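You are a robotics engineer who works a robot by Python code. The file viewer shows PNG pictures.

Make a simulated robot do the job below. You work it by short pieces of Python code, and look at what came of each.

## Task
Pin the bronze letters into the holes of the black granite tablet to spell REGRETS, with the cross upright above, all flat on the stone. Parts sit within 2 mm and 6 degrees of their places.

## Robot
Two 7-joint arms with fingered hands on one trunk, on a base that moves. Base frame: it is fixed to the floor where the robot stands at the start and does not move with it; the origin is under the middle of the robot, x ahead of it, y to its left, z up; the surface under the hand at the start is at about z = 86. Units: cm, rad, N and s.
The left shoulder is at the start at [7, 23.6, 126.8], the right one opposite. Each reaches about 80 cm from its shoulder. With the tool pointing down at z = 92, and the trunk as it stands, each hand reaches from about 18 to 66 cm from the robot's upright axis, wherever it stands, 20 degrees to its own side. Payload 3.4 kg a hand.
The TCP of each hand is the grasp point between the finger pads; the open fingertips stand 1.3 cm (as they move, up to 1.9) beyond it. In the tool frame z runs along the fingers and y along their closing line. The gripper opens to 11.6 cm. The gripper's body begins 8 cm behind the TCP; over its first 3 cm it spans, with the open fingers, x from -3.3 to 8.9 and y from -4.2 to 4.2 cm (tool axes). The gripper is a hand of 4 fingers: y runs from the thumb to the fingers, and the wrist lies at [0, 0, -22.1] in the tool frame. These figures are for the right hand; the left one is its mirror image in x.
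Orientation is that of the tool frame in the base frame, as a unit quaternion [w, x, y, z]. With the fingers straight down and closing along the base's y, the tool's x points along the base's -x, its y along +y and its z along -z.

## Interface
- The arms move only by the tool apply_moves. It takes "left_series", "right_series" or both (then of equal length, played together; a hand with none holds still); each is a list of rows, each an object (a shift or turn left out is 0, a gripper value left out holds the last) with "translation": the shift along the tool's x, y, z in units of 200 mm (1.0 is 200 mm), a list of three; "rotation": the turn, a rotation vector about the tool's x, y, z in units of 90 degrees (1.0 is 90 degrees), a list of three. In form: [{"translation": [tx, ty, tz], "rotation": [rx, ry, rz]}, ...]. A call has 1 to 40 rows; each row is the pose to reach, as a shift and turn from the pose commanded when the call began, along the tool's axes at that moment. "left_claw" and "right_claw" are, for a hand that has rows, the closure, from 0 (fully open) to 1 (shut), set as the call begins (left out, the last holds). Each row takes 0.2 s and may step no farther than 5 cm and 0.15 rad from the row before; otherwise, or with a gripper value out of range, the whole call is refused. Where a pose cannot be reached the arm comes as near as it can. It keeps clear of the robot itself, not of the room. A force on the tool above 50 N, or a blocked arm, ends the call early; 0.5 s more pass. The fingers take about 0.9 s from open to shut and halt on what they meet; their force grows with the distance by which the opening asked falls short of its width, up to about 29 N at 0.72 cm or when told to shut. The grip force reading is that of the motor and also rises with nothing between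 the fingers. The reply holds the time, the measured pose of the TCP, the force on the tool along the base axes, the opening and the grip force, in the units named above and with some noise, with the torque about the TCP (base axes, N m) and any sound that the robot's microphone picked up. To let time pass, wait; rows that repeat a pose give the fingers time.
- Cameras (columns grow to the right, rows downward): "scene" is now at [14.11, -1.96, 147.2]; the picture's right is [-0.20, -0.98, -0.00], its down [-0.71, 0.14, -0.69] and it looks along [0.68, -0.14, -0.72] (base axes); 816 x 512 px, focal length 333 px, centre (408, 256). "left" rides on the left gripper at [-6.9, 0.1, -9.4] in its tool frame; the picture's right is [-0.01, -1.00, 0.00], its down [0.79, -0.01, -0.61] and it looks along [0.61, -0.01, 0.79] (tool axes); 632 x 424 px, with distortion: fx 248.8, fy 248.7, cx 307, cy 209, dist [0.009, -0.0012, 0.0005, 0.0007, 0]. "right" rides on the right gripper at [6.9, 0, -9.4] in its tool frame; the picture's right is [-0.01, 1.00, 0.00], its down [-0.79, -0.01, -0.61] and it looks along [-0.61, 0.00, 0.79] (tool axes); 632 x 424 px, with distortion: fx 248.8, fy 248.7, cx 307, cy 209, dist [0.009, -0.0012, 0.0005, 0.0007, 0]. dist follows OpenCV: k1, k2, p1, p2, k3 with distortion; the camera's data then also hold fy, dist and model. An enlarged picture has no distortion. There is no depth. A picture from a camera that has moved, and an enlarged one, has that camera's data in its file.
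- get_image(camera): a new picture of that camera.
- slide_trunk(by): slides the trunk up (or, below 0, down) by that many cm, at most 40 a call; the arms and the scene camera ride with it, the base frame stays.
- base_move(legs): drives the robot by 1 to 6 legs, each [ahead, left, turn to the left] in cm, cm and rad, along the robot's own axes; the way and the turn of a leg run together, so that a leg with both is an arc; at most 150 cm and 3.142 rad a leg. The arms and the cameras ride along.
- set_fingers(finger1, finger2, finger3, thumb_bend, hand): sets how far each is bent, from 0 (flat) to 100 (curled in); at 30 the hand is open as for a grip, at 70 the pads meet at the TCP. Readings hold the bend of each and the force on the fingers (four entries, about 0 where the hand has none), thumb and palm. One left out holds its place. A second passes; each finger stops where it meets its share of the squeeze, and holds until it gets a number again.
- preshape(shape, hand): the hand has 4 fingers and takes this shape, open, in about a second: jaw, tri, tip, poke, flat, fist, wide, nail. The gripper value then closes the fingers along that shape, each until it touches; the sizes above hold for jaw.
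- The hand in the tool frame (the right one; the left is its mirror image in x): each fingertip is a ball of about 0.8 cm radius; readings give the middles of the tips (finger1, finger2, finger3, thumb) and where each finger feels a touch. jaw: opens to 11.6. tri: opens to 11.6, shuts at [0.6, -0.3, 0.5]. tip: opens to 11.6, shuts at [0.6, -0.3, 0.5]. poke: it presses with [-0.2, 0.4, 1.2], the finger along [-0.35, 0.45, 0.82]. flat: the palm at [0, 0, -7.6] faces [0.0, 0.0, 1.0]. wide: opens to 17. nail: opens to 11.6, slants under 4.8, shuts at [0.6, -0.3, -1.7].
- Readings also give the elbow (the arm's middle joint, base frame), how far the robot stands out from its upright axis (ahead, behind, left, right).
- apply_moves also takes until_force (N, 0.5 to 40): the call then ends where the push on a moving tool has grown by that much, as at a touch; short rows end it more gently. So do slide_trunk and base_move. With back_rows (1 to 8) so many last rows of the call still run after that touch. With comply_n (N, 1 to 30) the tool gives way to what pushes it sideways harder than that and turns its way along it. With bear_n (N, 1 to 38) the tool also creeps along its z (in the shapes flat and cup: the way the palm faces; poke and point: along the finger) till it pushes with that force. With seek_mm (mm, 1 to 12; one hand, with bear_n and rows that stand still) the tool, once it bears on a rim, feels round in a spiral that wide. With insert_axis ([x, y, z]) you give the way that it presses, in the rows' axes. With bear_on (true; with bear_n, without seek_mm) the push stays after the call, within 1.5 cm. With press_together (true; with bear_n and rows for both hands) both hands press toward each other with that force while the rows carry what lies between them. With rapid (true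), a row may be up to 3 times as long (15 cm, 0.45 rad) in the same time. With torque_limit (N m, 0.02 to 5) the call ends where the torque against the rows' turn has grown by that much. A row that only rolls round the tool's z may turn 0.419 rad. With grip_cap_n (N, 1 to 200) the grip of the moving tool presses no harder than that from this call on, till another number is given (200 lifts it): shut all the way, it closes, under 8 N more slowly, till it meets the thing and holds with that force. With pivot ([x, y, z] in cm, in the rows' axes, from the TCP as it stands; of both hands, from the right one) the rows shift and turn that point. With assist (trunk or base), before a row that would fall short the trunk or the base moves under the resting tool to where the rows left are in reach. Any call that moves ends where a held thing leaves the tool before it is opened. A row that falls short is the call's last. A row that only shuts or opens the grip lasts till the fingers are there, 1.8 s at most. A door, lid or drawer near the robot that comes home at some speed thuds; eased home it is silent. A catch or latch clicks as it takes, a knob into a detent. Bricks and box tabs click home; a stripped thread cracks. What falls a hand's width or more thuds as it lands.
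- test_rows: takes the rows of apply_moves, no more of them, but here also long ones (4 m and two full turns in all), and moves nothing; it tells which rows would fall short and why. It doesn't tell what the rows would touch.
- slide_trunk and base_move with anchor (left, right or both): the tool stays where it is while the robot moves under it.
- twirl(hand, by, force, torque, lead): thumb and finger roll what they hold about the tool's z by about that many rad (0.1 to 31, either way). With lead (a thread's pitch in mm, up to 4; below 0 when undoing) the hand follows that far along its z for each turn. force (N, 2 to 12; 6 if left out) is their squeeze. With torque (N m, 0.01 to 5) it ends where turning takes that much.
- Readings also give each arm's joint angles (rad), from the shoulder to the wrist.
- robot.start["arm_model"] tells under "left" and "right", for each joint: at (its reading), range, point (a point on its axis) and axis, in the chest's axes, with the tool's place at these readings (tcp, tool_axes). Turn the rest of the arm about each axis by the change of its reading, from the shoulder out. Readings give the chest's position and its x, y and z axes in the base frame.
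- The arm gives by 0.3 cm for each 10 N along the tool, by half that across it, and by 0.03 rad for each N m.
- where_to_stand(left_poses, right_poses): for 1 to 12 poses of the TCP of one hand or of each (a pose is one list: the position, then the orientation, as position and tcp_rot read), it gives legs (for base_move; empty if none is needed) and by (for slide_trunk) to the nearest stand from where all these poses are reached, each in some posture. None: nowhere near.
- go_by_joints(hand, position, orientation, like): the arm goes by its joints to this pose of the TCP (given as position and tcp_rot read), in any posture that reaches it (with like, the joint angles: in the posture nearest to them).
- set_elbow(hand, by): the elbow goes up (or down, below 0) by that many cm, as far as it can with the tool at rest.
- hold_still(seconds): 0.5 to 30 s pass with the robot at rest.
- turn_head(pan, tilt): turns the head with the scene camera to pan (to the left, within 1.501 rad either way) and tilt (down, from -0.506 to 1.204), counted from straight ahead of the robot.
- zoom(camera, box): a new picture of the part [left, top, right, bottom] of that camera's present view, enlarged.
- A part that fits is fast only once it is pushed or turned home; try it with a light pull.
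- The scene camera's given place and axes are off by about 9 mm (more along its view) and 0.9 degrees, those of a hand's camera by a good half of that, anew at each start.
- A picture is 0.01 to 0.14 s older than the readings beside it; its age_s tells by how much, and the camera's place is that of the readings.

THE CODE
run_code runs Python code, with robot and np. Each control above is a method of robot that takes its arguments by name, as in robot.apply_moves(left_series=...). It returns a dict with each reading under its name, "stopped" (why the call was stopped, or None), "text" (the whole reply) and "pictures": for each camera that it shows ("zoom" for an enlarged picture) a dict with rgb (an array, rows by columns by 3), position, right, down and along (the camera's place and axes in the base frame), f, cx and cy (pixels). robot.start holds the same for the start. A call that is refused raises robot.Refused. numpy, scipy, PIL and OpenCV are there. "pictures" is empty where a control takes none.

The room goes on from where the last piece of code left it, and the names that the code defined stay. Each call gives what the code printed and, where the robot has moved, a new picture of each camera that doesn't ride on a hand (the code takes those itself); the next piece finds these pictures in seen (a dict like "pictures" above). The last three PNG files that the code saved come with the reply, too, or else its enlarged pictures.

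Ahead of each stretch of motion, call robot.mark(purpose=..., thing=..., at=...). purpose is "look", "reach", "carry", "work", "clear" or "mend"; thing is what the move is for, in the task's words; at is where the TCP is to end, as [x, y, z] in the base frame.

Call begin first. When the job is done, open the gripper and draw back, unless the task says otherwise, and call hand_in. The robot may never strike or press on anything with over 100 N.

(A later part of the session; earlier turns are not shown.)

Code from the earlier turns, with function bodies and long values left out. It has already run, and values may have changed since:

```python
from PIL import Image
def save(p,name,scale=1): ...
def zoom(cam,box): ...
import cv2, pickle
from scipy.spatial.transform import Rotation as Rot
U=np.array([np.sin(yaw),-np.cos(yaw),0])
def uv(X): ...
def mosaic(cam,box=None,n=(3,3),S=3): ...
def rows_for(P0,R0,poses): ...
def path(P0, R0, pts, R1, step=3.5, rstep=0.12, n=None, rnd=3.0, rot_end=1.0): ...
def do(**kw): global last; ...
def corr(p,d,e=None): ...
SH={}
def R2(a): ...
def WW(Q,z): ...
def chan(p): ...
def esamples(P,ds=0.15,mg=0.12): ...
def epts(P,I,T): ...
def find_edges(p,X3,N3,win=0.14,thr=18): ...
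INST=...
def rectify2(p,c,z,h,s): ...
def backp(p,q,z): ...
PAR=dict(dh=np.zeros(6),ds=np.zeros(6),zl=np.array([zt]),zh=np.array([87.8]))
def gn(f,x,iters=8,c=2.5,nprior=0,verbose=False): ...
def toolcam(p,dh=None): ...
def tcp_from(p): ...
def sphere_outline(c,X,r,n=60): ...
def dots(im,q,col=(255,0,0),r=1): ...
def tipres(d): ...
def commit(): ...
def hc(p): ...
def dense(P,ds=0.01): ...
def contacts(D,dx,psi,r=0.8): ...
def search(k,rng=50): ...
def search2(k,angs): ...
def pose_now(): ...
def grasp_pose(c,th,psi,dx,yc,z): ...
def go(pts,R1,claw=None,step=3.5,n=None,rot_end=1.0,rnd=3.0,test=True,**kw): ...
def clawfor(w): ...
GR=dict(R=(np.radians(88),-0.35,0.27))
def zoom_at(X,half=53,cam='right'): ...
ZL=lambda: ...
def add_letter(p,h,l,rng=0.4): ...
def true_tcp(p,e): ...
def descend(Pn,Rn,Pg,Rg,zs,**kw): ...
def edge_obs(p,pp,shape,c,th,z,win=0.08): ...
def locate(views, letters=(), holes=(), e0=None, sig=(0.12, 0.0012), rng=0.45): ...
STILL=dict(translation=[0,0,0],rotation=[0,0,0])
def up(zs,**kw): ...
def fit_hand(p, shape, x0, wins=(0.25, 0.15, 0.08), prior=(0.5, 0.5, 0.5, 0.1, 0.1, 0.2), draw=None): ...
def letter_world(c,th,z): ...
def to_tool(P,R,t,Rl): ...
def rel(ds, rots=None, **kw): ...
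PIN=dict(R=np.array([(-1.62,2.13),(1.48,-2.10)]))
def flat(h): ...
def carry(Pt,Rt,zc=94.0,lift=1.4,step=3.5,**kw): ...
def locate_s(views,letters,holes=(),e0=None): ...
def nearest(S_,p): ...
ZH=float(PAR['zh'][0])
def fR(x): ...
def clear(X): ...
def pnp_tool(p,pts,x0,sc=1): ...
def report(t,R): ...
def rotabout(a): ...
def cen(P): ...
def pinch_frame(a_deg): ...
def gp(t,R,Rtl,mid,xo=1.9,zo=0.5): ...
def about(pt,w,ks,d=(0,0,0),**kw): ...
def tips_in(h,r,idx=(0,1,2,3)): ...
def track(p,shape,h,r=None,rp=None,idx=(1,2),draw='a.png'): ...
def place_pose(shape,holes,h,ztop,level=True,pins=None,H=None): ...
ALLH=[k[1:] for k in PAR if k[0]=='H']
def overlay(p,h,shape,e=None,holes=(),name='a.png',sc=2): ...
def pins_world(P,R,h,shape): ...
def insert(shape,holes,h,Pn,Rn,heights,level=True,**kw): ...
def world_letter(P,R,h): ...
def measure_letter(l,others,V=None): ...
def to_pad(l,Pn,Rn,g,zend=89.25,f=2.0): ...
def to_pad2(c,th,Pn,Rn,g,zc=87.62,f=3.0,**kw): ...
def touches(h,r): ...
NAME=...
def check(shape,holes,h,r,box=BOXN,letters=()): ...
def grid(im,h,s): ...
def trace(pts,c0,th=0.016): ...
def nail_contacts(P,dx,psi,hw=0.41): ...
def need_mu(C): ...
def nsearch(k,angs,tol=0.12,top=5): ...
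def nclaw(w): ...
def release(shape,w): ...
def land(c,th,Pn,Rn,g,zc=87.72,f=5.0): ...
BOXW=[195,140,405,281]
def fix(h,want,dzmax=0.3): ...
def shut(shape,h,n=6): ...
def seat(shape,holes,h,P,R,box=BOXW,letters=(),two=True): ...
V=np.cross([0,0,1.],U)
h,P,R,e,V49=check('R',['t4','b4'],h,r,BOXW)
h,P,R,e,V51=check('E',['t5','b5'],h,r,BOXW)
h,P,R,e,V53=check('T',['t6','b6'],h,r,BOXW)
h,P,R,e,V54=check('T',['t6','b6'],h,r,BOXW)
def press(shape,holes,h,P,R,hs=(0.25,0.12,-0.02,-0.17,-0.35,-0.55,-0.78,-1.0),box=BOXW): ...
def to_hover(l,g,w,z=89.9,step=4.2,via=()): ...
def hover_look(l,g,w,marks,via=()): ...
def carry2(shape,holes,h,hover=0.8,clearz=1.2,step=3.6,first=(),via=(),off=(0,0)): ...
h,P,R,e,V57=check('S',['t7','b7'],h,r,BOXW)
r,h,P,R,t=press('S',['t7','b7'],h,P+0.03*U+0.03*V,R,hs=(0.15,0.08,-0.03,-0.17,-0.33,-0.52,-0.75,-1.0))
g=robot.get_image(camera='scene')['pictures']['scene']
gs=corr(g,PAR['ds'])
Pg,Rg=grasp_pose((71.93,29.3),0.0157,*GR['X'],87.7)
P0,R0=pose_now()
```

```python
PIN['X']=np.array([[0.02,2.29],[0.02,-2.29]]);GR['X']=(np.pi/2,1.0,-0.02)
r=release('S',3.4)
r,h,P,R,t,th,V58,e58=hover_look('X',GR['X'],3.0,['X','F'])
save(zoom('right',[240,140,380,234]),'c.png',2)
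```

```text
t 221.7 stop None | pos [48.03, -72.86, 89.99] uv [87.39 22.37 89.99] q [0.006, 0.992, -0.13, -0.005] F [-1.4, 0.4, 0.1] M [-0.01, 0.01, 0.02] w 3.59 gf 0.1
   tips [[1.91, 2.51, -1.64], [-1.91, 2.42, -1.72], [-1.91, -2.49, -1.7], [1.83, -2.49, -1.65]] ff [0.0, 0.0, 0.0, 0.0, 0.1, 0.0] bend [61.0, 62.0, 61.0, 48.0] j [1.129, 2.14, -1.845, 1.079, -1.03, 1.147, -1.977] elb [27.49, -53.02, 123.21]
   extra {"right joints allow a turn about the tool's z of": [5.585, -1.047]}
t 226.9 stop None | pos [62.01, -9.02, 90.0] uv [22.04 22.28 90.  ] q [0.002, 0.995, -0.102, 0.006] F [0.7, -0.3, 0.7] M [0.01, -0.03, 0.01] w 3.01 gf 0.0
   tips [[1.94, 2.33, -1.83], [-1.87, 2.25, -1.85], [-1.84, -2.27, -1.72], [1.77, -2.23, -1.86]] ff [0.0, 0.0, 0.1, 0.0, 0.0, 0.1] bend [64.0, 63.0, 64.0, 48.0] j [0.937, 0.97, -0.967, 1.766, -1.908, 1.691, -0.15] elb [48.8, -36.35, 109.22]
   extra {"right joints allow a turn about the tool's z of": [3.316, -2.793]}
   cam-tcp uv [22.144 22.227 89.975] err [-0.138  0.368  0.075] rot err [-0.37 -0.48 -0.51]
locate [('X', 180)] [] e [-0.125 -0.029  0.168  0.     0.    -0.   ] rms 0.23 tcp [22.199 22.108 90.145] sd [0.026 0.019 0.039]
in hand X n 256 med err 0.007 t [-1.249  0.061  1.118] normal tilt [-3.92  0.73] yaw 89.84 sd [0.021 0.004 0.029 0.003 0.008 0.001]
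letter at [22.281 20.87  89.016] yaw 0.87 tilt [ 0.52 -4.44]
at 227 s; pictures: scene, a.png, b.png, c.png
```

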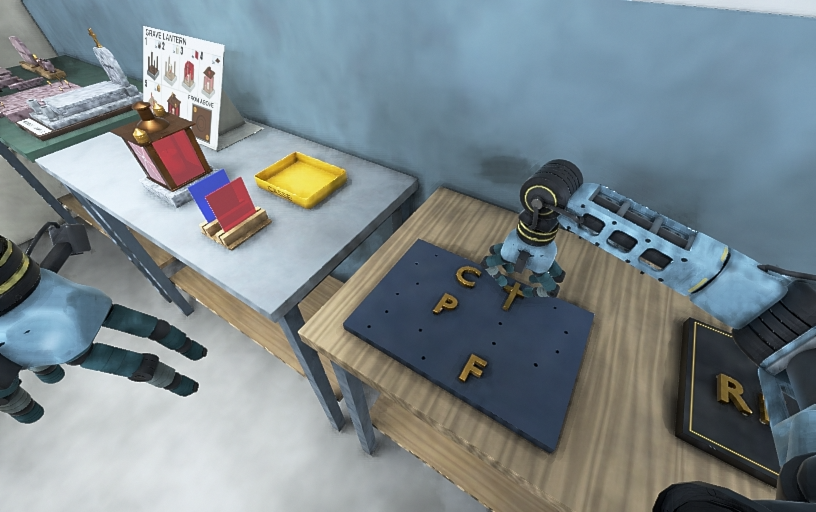

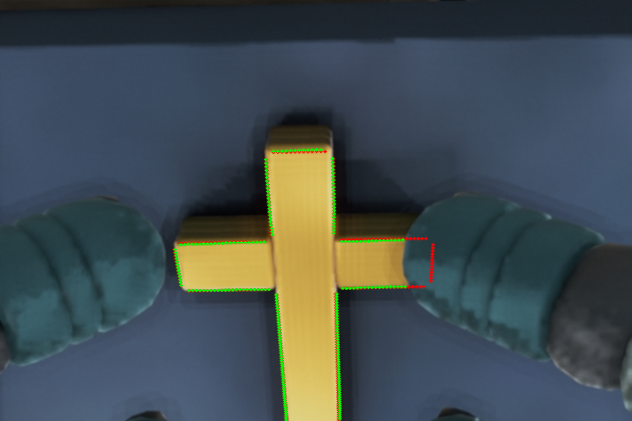

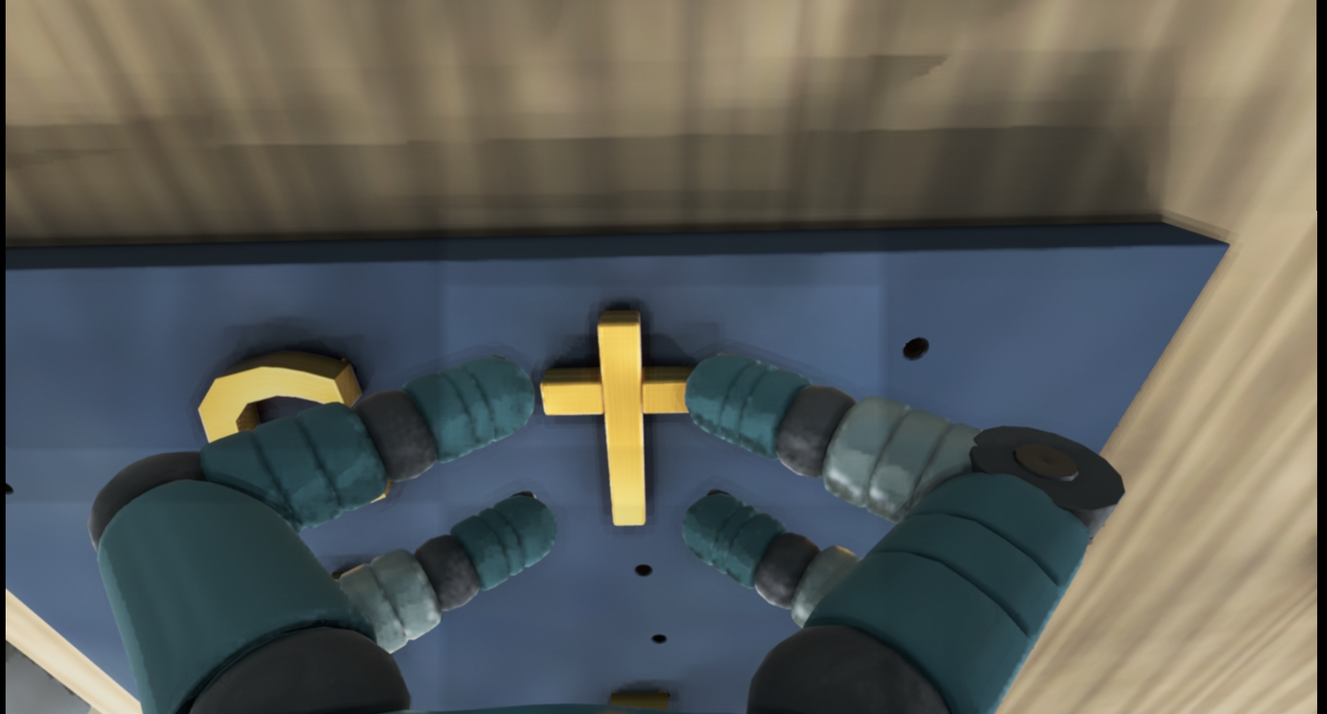

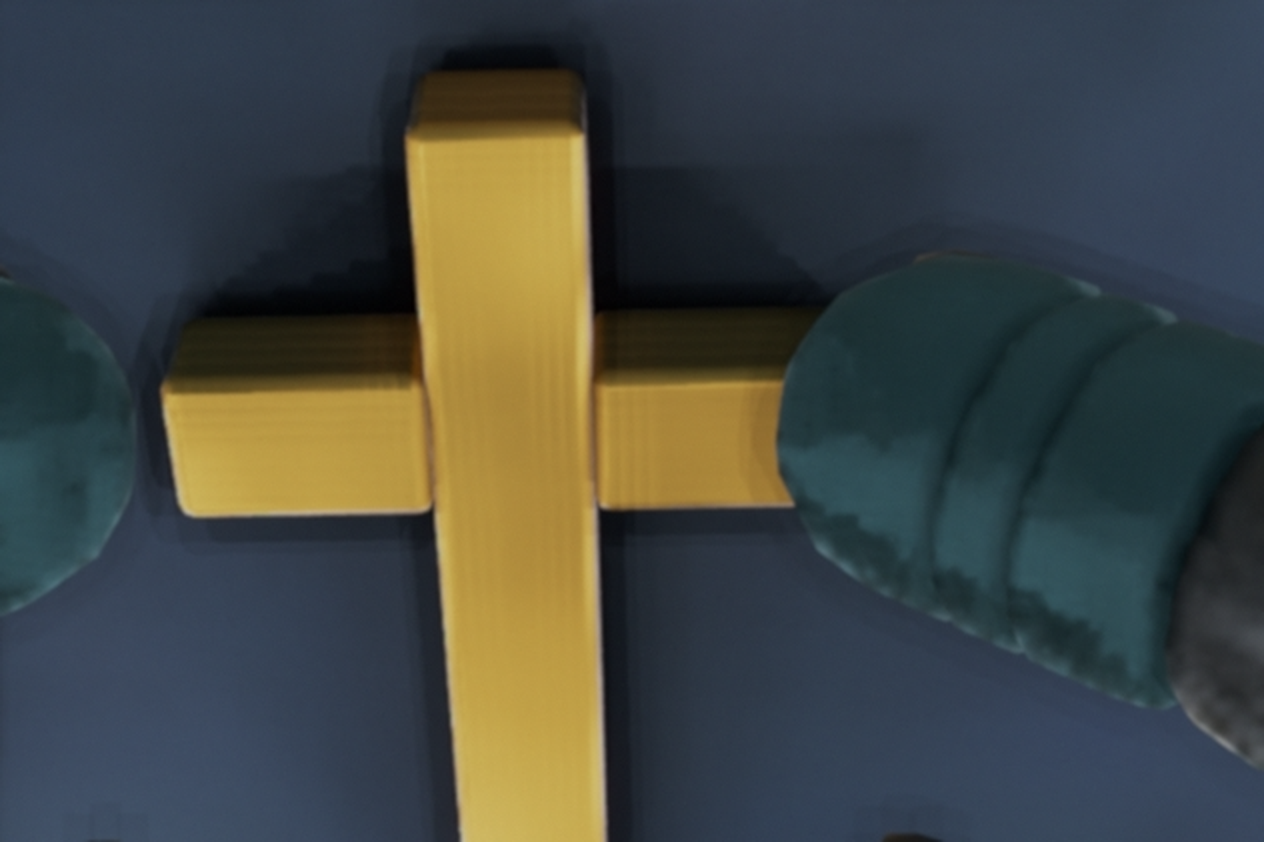

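```python
r,Pg,Rg=land(np.array([22.283,20.86])+np.array([-0.06,0.24]),0.016,P,R,(np.pi/2,1.02,-0.02),zc=87.72)
BOXX=[190,125,424,282]
Z=zoom('right',BOXX);h=track(Z,'X',(np.array([-1.0,0.0,-1.42]),flat(h)[1]),r,idx=(0,1,2,3))
```

```text
t 229.1 stop None | pos [61.9, -9.05, 87.3] uv [22.09 22.18 87.3 ] q [-0.001, 0.995, -0.096, -0.002] F [0.2, 0.1, -0.5] M [-0.01, 0.01, 0.01] w 3.01 gf 0.0
   tips [[1.94, 2.33, -1.83], [-1.87, 2.25, -1.85], [-1.84, -2.27, -1.72], [1.77, -2.23, -1.86]] ff [0.0, 0.0, 0.0, 0.0, 0.1, 0.0] bend [64.0, 63.0, 64.0, 48.0] j [0.895, 0.963, -0.986, 1.737, -1.929, 1.63, -0.178] elb [48.15, -36.34, 108.64]
   extra {"right joints allow a turn about the tool's z of": [3.316, -2.793]}
in hand X n 305 med err 0.007 t [-1.151  0.024 -1.498] normal tilt [-2.68  0.01] yaw 90.40 sd [0.013 0.002 0.015 0.002 0.006 0.001]
tip 0 in letter frame [2.28 3.12 0.19]
tip 1 in letter frame [ 2.23 -0.69  0.39]
tip 2 in letter frame [-2.29 -0.69  0.25]
tip 3 in letter frame [-2.27  2.92  0.22]
at 229 s; pictures: scene, a.png
```

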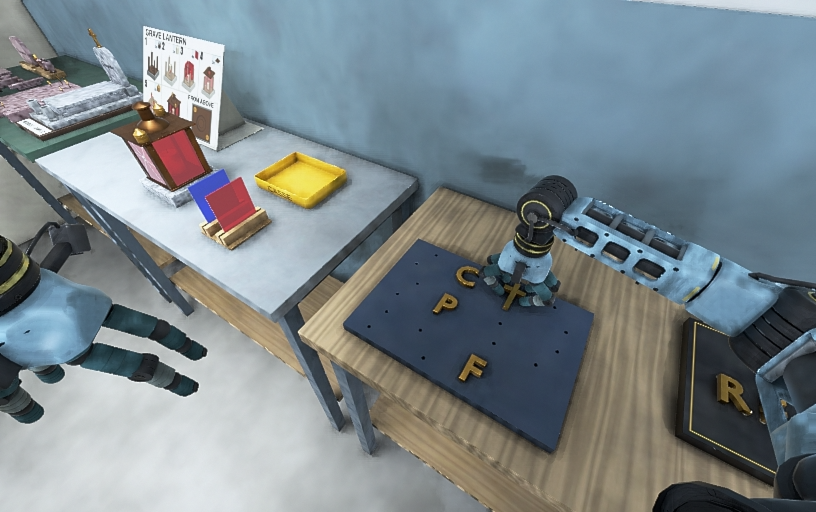

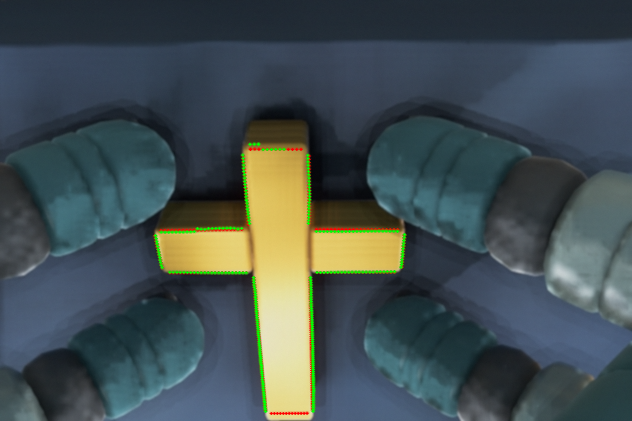

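```python
BOXX=[185,135,425,296]
Zx=zoom('right',BOXX);SH_old_X=SH['X'].copy()
Pn,Rn=pose_now()
Rh=Rn.T@letter_world((22.283,20.86),0.016,ZL())[1];print('tilt from arm',np.degrees(Rh[:2,2]),np.degrees(np.arctan2(Rh[1,0],Rh[0,0])))
Rh=Rot.from_rotvec([0,0,np.radians(90.4)-np.arctan2(Rh[1,0],Rh[0,0])]).as_matrix()@Rh
t0=np.array([-1.15,0.024,-1.53])
c=toolcam(Zx);chan(Zx);c['_g']=Zx['_g'];Pp=SH['X'].copy()
for win in(0.3,0.12,0.08):
    I,T=esamples(Pp,ds=0.04);X,N=epts(Pp,I,T)
    X3=np.c_[X,np.zeros(len(X))]@Rh.T+t0;N3=np.c_[N,np.zeros(len(N))]@Rh.T
    q,ok=find_edges(c,X3,N3,win)
    d=c['along']+np.outer((q[ok,0]-c['cx'])/c['f'],c['right'])+np.outer((q[ok,1]-c['cy'])/c['f'],c['down'])
    o=Rh.T@(c['position']-t0);dd=d@Rh;Y=(o+dd*(-o[2]/dd[:,2])[:,None])[:,:2]
    def f(x):
        Xn,Nn=epts(Pp+x.reshape(-1,2),I[ok],T[ok]);return np.r_[np.einsum('ij,ij->i',Y-Xn,Nn)/0.02,x/0.1]
    x,sd=gn(f,np.zeros(Pp.size),nprior=Pp.size);Pp=Pp+x.reshape(-1,2)
    print(ok.sum(),np.abs(x).max().round(3),np.median(np.abs(f(x)[:-Pp.size]))*0.02)
print(Pp.round(2).tolist())
im=cv2.resize(Zx['rgb'],None,fx=2,fy=2,interpolation=cv2.INTER_CUBIC);dots(im,2*q[ok],(0,255,0));Image.fromarray(im).save('a.png')
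```

```text
tilt from arm [-0.195 -0.015] 90.53696788318653
478 0.119 0.010609776624534729
475 0.017 0.0031182370432750075
475 0.005 0.0030103413497954046
[[-0.47, 3.23], [-0.46, 1.78], [-2.06, 1.67], [-2.04, 0.79], [-0.47, 0.78], [-0.47, -3.38], [0.53, -3.37], [0.53, 0.79], [2.11, 0.8], [2.12, 1.7], [0.53, 1.69], [0.54, 3.37]]
at 229 s; pictures: a.png
```

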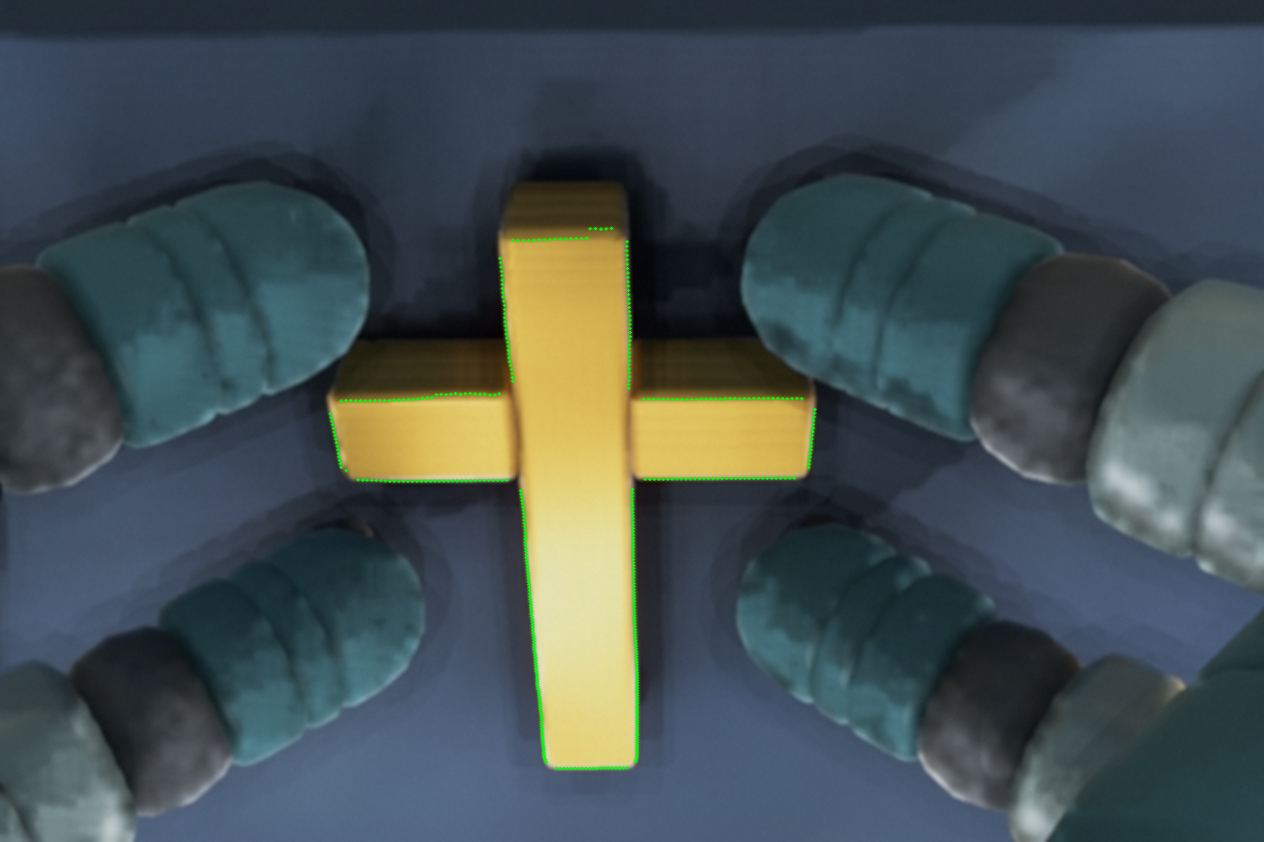

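```python
SH['X']=np.array([[-0.468,3.35],[-0.468,1.76],[-2.05,1.76],[-2.05,0.79],[-0.468,0.79],[-0.468,-3.375],[0.532,-3.375],[0.532,0.79],[2.115,0.79],[2.115,1.76],[0.532,1.76],[0.532,3.35]])
_es=globals().get('_es',esamples)
def esamples(P,**kw):
    I,T=_es(P,**kw)
    if P is SH['X']: m=~np.isin(I,[1,9,11]);return I[m],T[m]
    return I,T
h=fit_hand(Zx,'X',(t0,Rh),wins=(0.12,0.08));hX0=h
PIN['X']=np.array([[0.032,2.285],[0.032,-2.285]])
r=do(right_series=[STILL]*8,right_claw=1.0,grip_cap_n=22)
Z=zoom('right',BOXX);h=track(Z,'X',(h[0]+[0,0,0.2],h[1]),r,idx=(0,1,2,3));touches(h,r);hX1=h;ZX1=Z
```

```text
in hand X n 263 med err 0.002 t [-1.153  0.023 -1.527] normal tilt [-0.18  0.26] yaw 90.46 sd [0.013 0.002 0.014 0.003 0.002 0.001]
t 231.6 stop None | pos [61.87, -8.91, 87.5] uv [21.96 22.12 87.5 ] q [0.0, 0.995, -0.097, 0.0] F [-0.2, -0.9, 5.9] M [-0.02, -0.06, 0.01] w 0.26 gf 22.0
   tips [[1.95, 0.99, -1.8], [-1.92, 0.91, -1.92], [-1.92, -0.63, -1.9], [1.87, -0.71, -1.91]] ff [19.3, 17.2, 14.0, 0.0, 20.4, 0.0] bend [74.0, 75.0, 76.0, 53.0] j [0.899, 0.963, -0.986, 1.738, -1.929, 1.634, -0.176] elb [48.54, -36.42, 108.68]
   extra {'left_mean force': [0.22, -0.01, 0.16], 'right_mean force': [-0.02, -0.25, 2.54], 'right_touch': [[1.99, 0.67, -1.23], [-1.55, 0.64, -1.07], [-2.21, -0.41, -1.23], [1.78, -0.34, -1.04]], "right joints allow a turn about the tool's z of": [3.316, -2.793]}
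in hand X n 117 med err 0.005 t [-1.162  0.125 -1.291] normal tilt [0.5  0.01] yaw 90.75 sd [0.028 0.005 0.03  0.004 0.003 0.002]
tip 0 in letter frame [0.82 3.12 0.54]
tip 1 in letter frame [ 0.8  -0.75  0.62]
tip 2 in letter frame [-0.74 -0.77  0.6 ]
tip 3 in letter frame [-0.87  3.02  0.64]
touch 0 [ 0.5   3.16 -0.03] from tip [ 0.04 -0.32  0.57]
touch 1 [ 0.52 -0.38 -0.22] from tip [ 0.37 -0.27  0.85]
touch 2 [-0.52 -1.05 -0.07] from tip [-0.29  0.22  0.67]
touch 3 [-0.5   2.94 -0.23] from tip [-0.09  0.37  0.87]
at 232 s; pictures: scene, a.png
```

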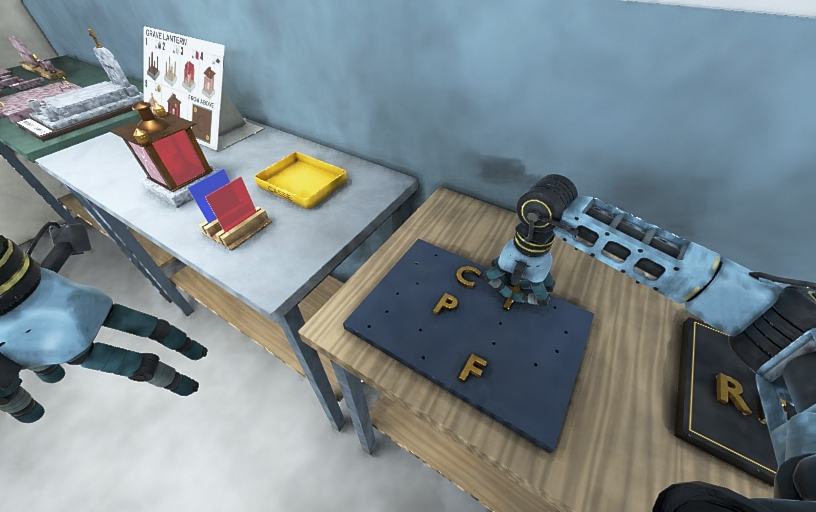

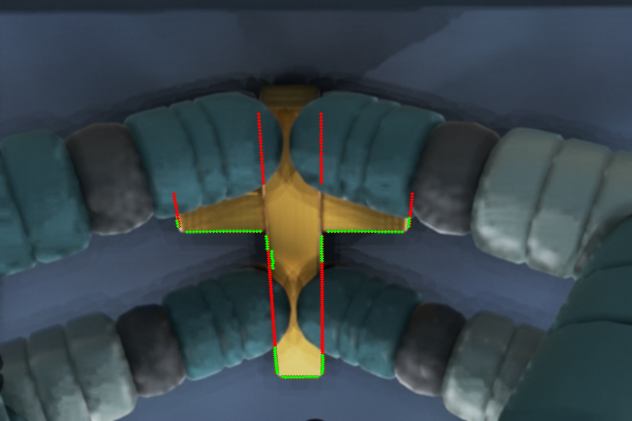

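```python
print(INST)
INST.update({'pG':('G',),'pR':('R',),'pE':('E',),'pT':('T',),'pE1':('E',),'pR1':('R',),'pS':('S',)})
init={'pG':(67.15,21.95),'pR':(72.76,22.0),'pE':(77.49,22.09),'pE1':(62.09,21.86),'pT':(82.43,22.13)}
views=[]
for Vv,ls in[(V49,['pG','pE1']),(V51,['pG','pR']),(V53,['pG','pR','pE']),(V54,['pG','pR','pE'])]:
    ee,_,_,_=locate([Vv],(),ALLH);views.append((Vv,ee,ls))
for l in['pG','pR','pE','pE1']:
    x=np.r_[init[l],0.0157,89.05]
    for it in range(2):
        EO=[]
        for Vv,ee,ls in views:
            if l in ls:
                pp=corr(Vv,PAR['dh'],ee);chan(Vv);pp['_g']=Vv['_g'];o=edge_obs(Vv,pp,INST[l][0],x[:2],x[2],x[3])
                if len(o[0])>15: EO.append((pp,)+o)
        def f(y):
            res=[]
            for pp,I,T,q,w in EO:
                X,N=epts(SH[INST[l][0]]@R2(y[2]).T+y[:2],I,T);res.append(np.einsum('ij,ij->i',backp(pp,q,y[3])-X,N)*w/0.03)
            return np.concatenate(res+[[(y[3]-89.06)/0.05]])
        x,sd=gn(f,x,nprior=1)
    print(l,[len(o[1]) for o in EO],x.round(3),sd.round(3),np.median(np.abs(f(x)))*0.03)
    PAR['I'+l]=x[:3].copy();PAR['z'+l]=x[3]
```

```text
{'R1': ['R', 31.3, 21.6, 0.023], 'E1': ['E', 31.5, 13.0, 0.023], 'X': ['X', 22.06, 21.4, 0.023], 'R2': ['R', 13.1, 4.0, 0.023], 'F': ['F', 22.5, 4.1, 0.023], 'T': ['T', 3.7, 12.7, 0.023], 'E2': ['E', 3.4, 21.1, 0.023], 'G': ['G', np.float64(22.408687271581314), np.float64(12.124458523464567), 0.016], 'S': ['S', np.float64(3.8900127989077706), np.float64(3.119200136526343), 0.016]}
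locate [] ['t7', 't4', 't6', 'c2', 't5'] e [-0.226  0.309  0.035  0.     0.    -0.001] rms 0.23 tcp [72.375 21.399 89.777] sd [0.017 0.017 0.019]
locate [] ['t7', 't6', 'c2', 't5'] e [-0.108  0.213  0.081 -0.     0.     0.   ] rms 0.47 tcp [77.56  22.183 89.983] sd [0.018 0.019 0.016]
locate [] ['t7', 't6', 'c2'] e [-0.097  0.267  0.036  0.     0.    -0.001] rms 0.25 tcp [82.159 21.396 90.364] sd [0.019 0.02  0.018]
locate [] ['t7', 'c2'] e [-0.163  0.246  0.093  0.     0.     0.   ] rms 0.11 tcp [82.62  22.112 89.691] sd [0.02  0.022 0.019]
pG [107, 129, 157, 121] [67.138 21.913  0.011 89.052] [0.009 0.006 0.004 0.008] 0.0049017831057393095
pR [71, 116, 80] [72.747 22.01   0.015 89.031] [0.014 0.01  0.002 0.014] 0.003389480800150813
pE [106, 120] [77.519 22.136  0.014 89.063] [0.013 0.012 0.004 0.02 ] 0.003185500845790175
pE1 [145] [62.065 21.893  0.014 89.046] [0.037 0.019 0.004 0.034] 0.0033155960028703082
at 232 s; pictures: none, as the robot has not moved
```

```python
VX0=mosaic('right',[0,0,632,340],(3,3),3)
Pt=place_pose('X',['c1','c2'],h,ZH+0.85)[0];robot.mark(purpose='carry',thing=NAME['X'],at=[float(x) for x in Pt])
r=rel([[0,0,.2],[0,0,.55],[0,0,.95],[0,0,1.45],[0,0,2.2],[0,0,3.0],[0,0,3.3]])
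Z=zoom('right',BOXX);h=track(Z,'X',h,r,idx=(0,1,2,3));touches(h,r)
VX1=mosaic('right',[0,0,632,340],(3,3),3);save(VX1,'b.png',0.7)
ZS1=zoom('scene',[445,255,581,340]);save(ZS1,'c.png',1.5)
```

```text
t 233.4 stop None | pos [61.92, -9.26, 90.68] uv [22.29 22.24 90.68] q [0.0, 0.995, -0.096, -0.001] F [0.4, -0.8, -0.4] M [0.01, -0.05, -0.03] w 0.22 gf 22.2
   tips [[1.86, 0.94, -1.78], [-1.92, 0.91, -1.92], [-1.92, -0.63, -1.9], [1.92, -0.72, -1.8]] ff [16.1, 15.2, 13.6, 0.0, 17.0, 0.1] bend [74.0, 75.0, 76.0, 53.0] j [0.942, 0.977, -0.956, 1.77, -1.885, 1.702, -0.166] elb [48.75, -36.76, 109.82]
   extra {'right_touch': [[1.9, 0.64, -1.1], [-1.5, 0.58, -1.09], [-2.13, -0.47, -1.06], [1.89, -0.46, -0.97]], "right joints allow a turn about the tool's z of": [3.316, -2.793]}
in hand X n 84 med err 0.003 t [-1.149  0.126 -1.267] normal tilt [1.15 2.03] yaw 89.88 sd [0.027 0.005 0.03  0.005 0.003 0.002]
tip 0 in letter frame [0.8 3.  0.6]
tip 1 in letter frame [ 0.76 -0.79  0.67]
tip 2 in letter frame [-0.78 -0.78  0.59]
tip 3 in letter frame [-0.86  3.06  0.56]
touch 0 [ 0.53  3.05 -0.09] from tip [ 0.04 -0.3   0.68]
touch 1 [ 0.46 -0.35 -0.17] from tip [ 0.42 -0.33  0.83]
touch 2 [-0.59 -0.98 -0.25] from tip [-0.21  0.16  0.84]
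touch 3 [-0.57  3.05 -0.26] from tip [-0.03  0.26  0.83]
at 233 s; pictures: scene, a.png, b.png, c.png
```

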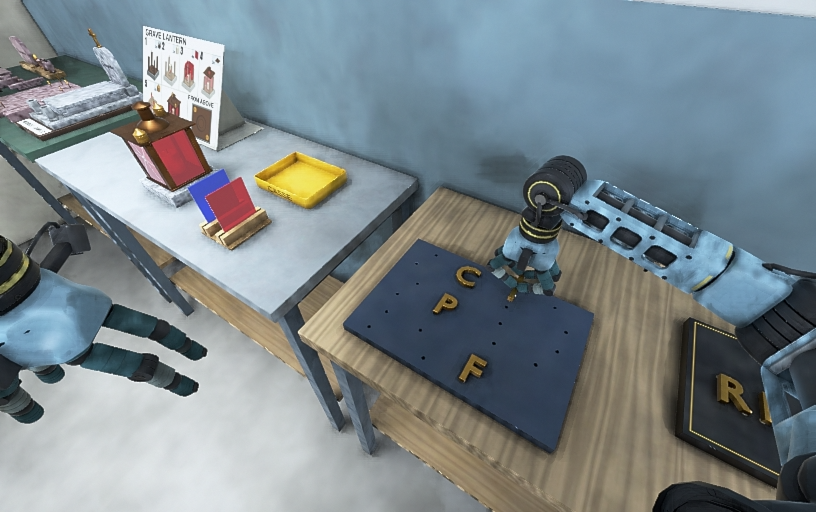

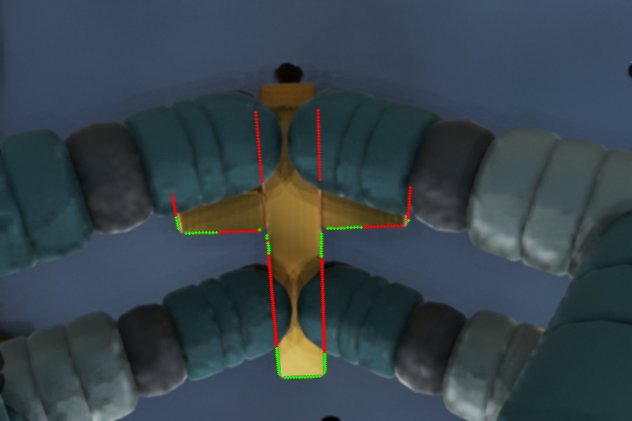

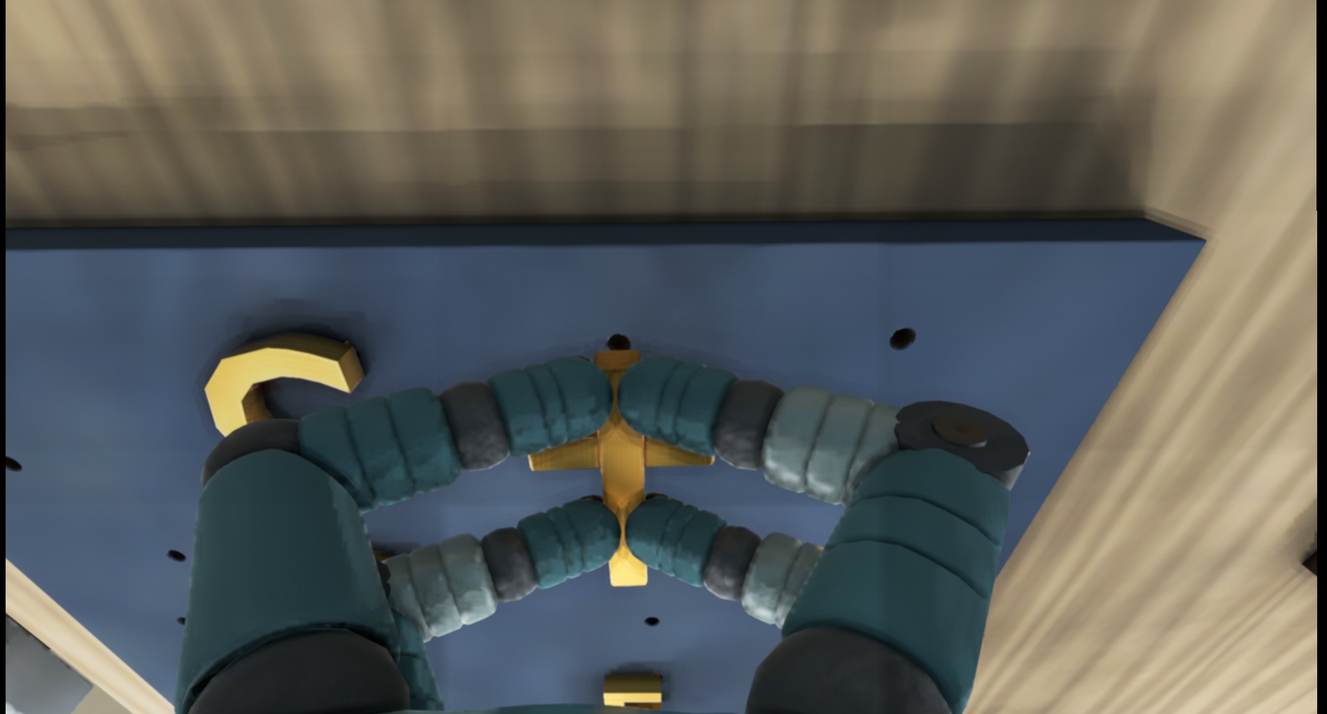

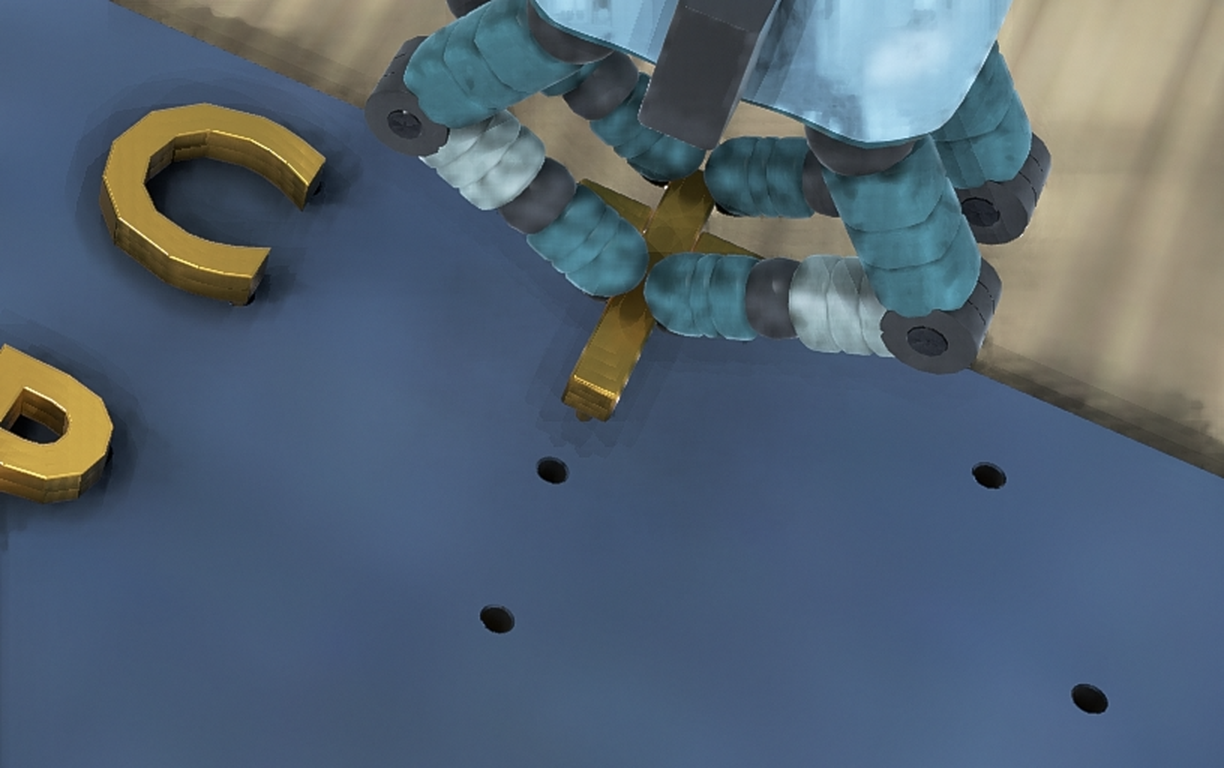

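```python
def dark(p,pp,px,z=None,half=0.7,s=80):
    z=ZH if z is None else z
    c=backp(pp,np.array([px],float),z)[0]
    for _ in range(2):
        im=rectify2(pp,c,z,half,s).astype(np.float32)[...,2]
        bg=np.median(im);lo=np.percentile(im,5);m=(im<(bg+lo)/2).astype(np.uint8)
        n,lab,st,cen=cv2.connectedComponentsWithStats(m);N=int(half*s);k=lab[N,N]
        if k==0: return c,0
        c=np.array([c[0]+(cen[k][0]-N)/s,c[1]-(cen[k][1]-N)/s]);rad=np.sqrt(st[k,4]/np.pi)/s
    return c,round(rad,3)
p58=corr(V58,PAR['dh'],e58);pX1=corr(VX1,PAR['dh'],e58);pX0=corr(VX0,PAR['dh'],e58)
a58=dark(V58,p58,(915/.7,348/.7));print('R1 hole in hover',a58,'G top',dark(V58,p58,(643/.7,570/.7)),'G bottom',dark(V58,p58,(659/.7,638/.7)))
a1=dark(VX1,pX1,(902/.7,338/.7));print('R1 hole now',a1,'G bottom',dark(VX1,pX1,(652/.7,621/.7)))
Zt=zoom('right',[260,135,330,182]);save(Zt,'a.png',1)
pZ=corr(Zt,PAR['dh'],e58);im=rectify2(pZ,backp(pX1,np.array([[619/.7,343/.7]]),ZH)[0],ZH,0.8,300);Image.fromarray(im).save('b.png');print('centre of b',backp(pX1,np.array([[619/.7,343/.7]]),ZH)[0])
ps=corr(ZS1,PAR['ds'])
for nm,px in[('X bottom',(552,470)),('G top',(497,619)),('R1 top',(989,475)),('R1 bottom',(1089,698))]: print(nm,dark(ZS1,ps,(px[0]/1.5,px[1]/1.5)))
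print('expected R1 top',PAR['IR1'][:2]+R2(PAR['IR1'][2])@PIN['R'][0],'G top',PAR['IG'][:2]+R2(PAR['IG'][2])@PIN['G'][0],'X',[PAR['IX'][:2]+R2(0.016)@p for p in PIN['X']])
hh=fit_hand(mosaic('right',[0,0,632,340],(3,3),3),'X',h,wins=(0.15,0.08))
hh=fit_hand(V58,'X',to_tool(*true_tcp(V58,e58),*letter_world(PAR['IX'][:2],0.016,ZL())),wins=(0.15,0.08));world_letter(*true_tcp(V58,e58),hh)
```

```text
R1 hole in hover (array([29.945, 23.087]), np.float64(0.307)) G top (array([22.786, 14.287]), np.float64(0.303)) G bottom (array([23.402,  9.991]), np.float64(0.292))
R1 hole now (array([29.866, 23.083]), np.float64(0.311)) G bottom (array([23.289,  9.885]), np.float64(0.294))
centre of b [22.17  22.876]
X bottom (array([22.302, 18.232]), np.float64(0.311))
G top (array([22.735, 14.251]), np.float64(0.311))
R1 top (array([29.896, 23.033]), np.float64(0.305))
R1 bottom (array([33.056, 18.878]), np.float64(0.327))
expected R1 top [29.874 23.065] G top [22.734 14.29 ] X [array([22.279, 23.145]), array([22.352, 18.575])]
in hand X n 109 med err 0.005 t [-1.163  0.129 -1.247] normal tilt [1.32 2.02] yaw 89.96 sd [0.029 0.005 0.032 0.004 0.003 0.002]
in hand X n 245 med err 0.003 t [-1.218  0.065  1.02 ] normal tilt [0.46 0.2 ] yaw 89.81 sd [0.021 0.004 0.029 0.004 0.003 0.001]
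letter at [22.284 20.9   89.115] yaw 0.91 tilt [-0.06 -0.06]
at 233 s; pictures: a.png, b.png
```

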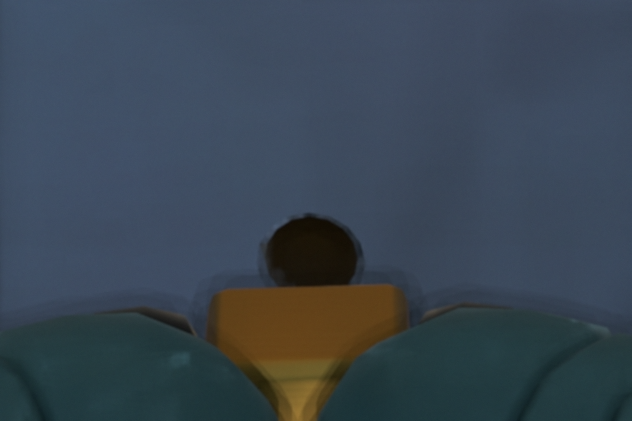

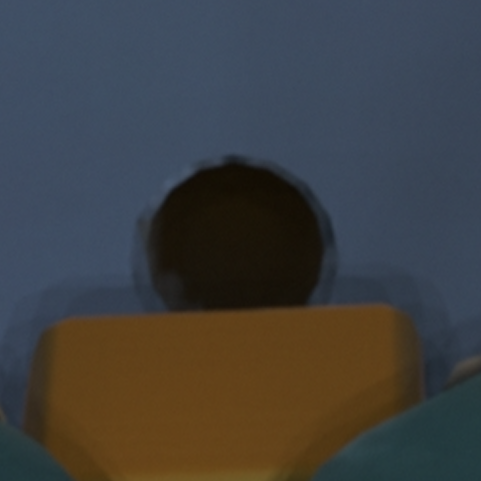

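```python
PIN['X']=np.array([[0.025,1.95],[0.025,-2.62]])
Pt,Rt,c_,th_=place_pose('X',['c1','c2'],h,ZH+2.1+2.1);Pt=Pt+0.2*U+0.15*V
P0,R0=pose_now();print(uv(P0),uv(Pt),np.degrees(th_))
ps=path(P0,R0,[Pt],Rt,step=4.0);ps=ps[:-1]+[((ps[-2][0]*0.25+ps[-1][0]*0.75),Rt),ps[-1]]
rows=rows_for(P0,R0,ps);tt=robot.test_rows(right_series=rows)['text'];assert tt.startswith('every'),tt
robot.mark(purpose='carry',thing=NAME['X'],at=[float(x) for x in Pt-[0,0,3.3]])
r=do(right_series=rows)
VX2=mosaic('right',[0,0,632,380],(3,3),3);Z=zoom('right',BOXX)
h=fit_hand(Z,'X',h,wins=(0.2,0.12,0.08),draw='a.png');tips_in(h,r)
eX2,P,R,HO=locate([VX2],['pG','pR','pE','pE1'],ALLH)
print('pins - holes',(pins_world(P,R,h,'X')-np.array([np.r_[PAR['H'+k],ZH] for k in('c1','c2')])).round(2).tolist())
save(VX2,'b.png',0.7);overlay(zoom('right',[250,125,356,196]),h,'X',e=eX2,holes=['c1'],name='c.png',sc=1)
```

```text
[22.176 22.184 90.666] [72.013 30.917 91.151] 0.8061402498690623
t 237.5 stop stopped in row 18 (right hand): the held thing left the tool; the commanded pose is now the measured one | pos [59.72, -58.59, 91.0] uv [70.94 30.71 91.  ] q [0.012, 0.994, -0.105, 0.006] F [0.9, -0.3, 0.0] M [-0.06, 0.04, -0.02] w 0.0 gf 22.2
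   tips [[1.88, 0.43, -2.3], [-1.9, 0.23, -2.44], [-1.92, -0.62, -1.66], [1.94, -0.48, -1.71]] ff [0.0, 0.1, 0.0, 0.0, 0.1, 0.0] bend [79.0, 80.0, 76.0, 56.0] j [0.784, 2.032, -1.408, 1.421, -1.145, 1.08, -1.494] elb [32.52, -51.32, 126.03]
   extra {"right joints allow a turn about the tool's z of": [5.585, -1.571], 'stopped in row 18 (right hand)': 'the held thing left the tool; the commanded pose is now the measured one'}
numpy/_core/fromnumeric.py:3860: RuntimeWarning: Mean of empty slice.
  return _methods._mean(a, axis=axis, dtype=dtype,
numpy/_core/_methods.py:144: RuntimeWarning: invalid value encountered in scalar divide
  ret = ret.dtype.type(ret / rcount)
in hand X n 0 med err nan t [-1.149  0.126 -1.267] normal tilt [1.15 2.03] yaw 89.88 sd [0.5 0.5 0.5 0.1 0.1 0.2]
tip 0 in letter frame [0.27 3.01 1.1 ]
tip 1 in letter frame [ 0.06 -0.77  1.16]
tip 2 in letter frame [-0.76 -0.78  0.35]
tip 3 in letter frame [-0.61  3.08  0.48]
locate [('pG', 111), ('pR', 64)] ['c1'] e [-0.235  0.35   0.057 -0.001  0.001 -0.002] rms 0.33 tcp [70.756 30.59  90.995] sd [0.022 0.021 0.029]
pins - holes [[-1.06, -0.18, 1.94], [-1.08, -0.18, 1.97]]
at 237 s; pictures: scene, a.png, b.png, c.png
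```

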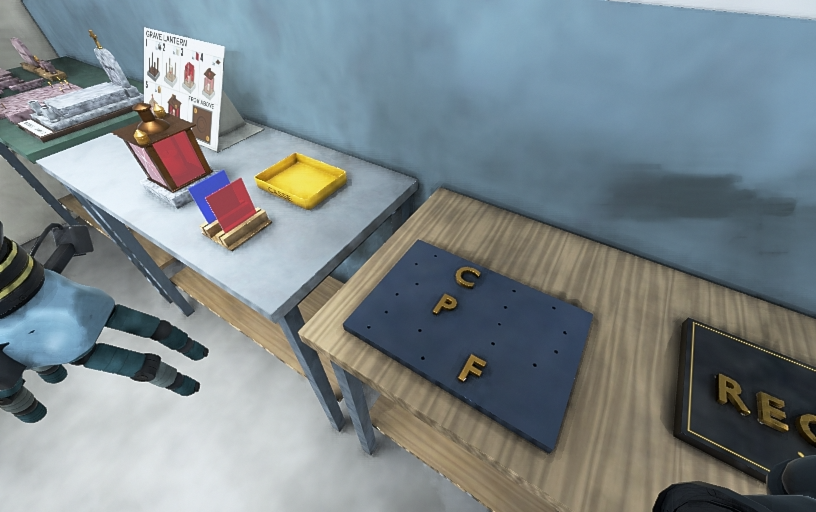

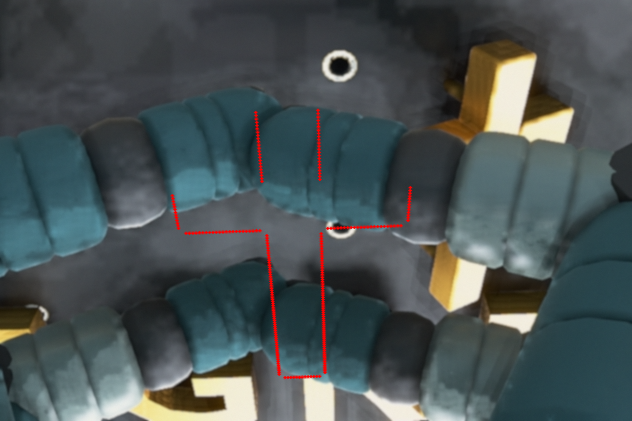

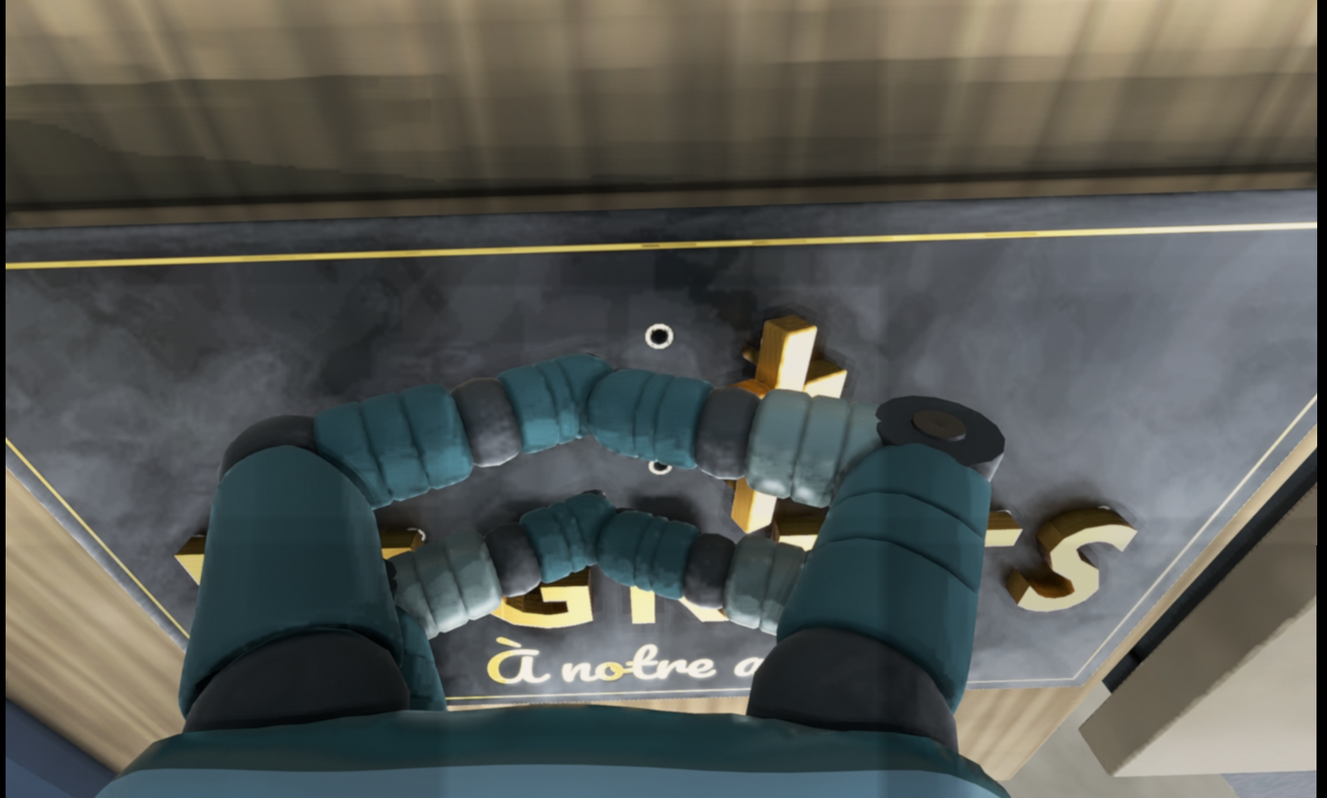

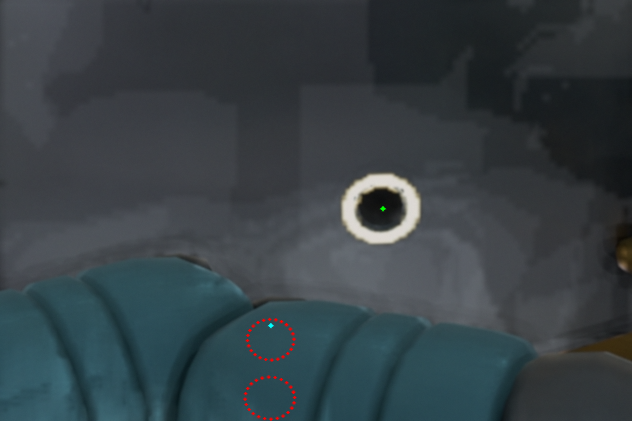

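```python
print(r['text'][-900:])
ZA=zoom('right',[325,135,431,206]);save(ZA,'a.png',2)
ZB=zoom('right',[315,205,421,276]);save(ZB,'b.png',2)
```

```text
5, 0.006]
right_contact_force: [0.9, -0.3, 0.0]
right_moment: [-0.06, 0.04, -0.02]
right_grip_width: 0.0
right_gripper_force: 22.2
right_shape: nail
right_bend: [79.0, 80.0, 76.0, 56.0]
right_finger forces: [0.0, 0.1, 0.0, 0.0, 0.1, 0.0]
right_fingertips: [[1.88, 0.43, -2.3], [-1.9, 0.23, -2.44], [-1.92, -0.62, -1.66], [1.94, -0.48, -1.71]]
right_joint angles: [0.784, 2.032, -1.408, 1.421, -1.145, 1.08, -1.494]
right_elbow: [32.52, -51.32, 126.03]
right joints allow a turn about the tool's z of: [5.585, -1.571]
trunk travel left (down, up): [-69.4, 24.6]
robot x, y, heading: [6.3, -9.76, 0.546]
stands out: [40.6, 26.3, 55.7, 76.6]
chest position: [6.64, -9.64, 118.84]
chest axes: [[0.8539, 0.5205, -0.0012], [-0.5205, 0.8539, 0.0007], [0.0014, 0.0, 1.0]]
head pan, tilt: [-0.199, 0.801]
stopped in row 18 (right hand): the held thing left the tool; the commanded pose is now the measured one
at 237 s; pictures: a.png, b.png
```

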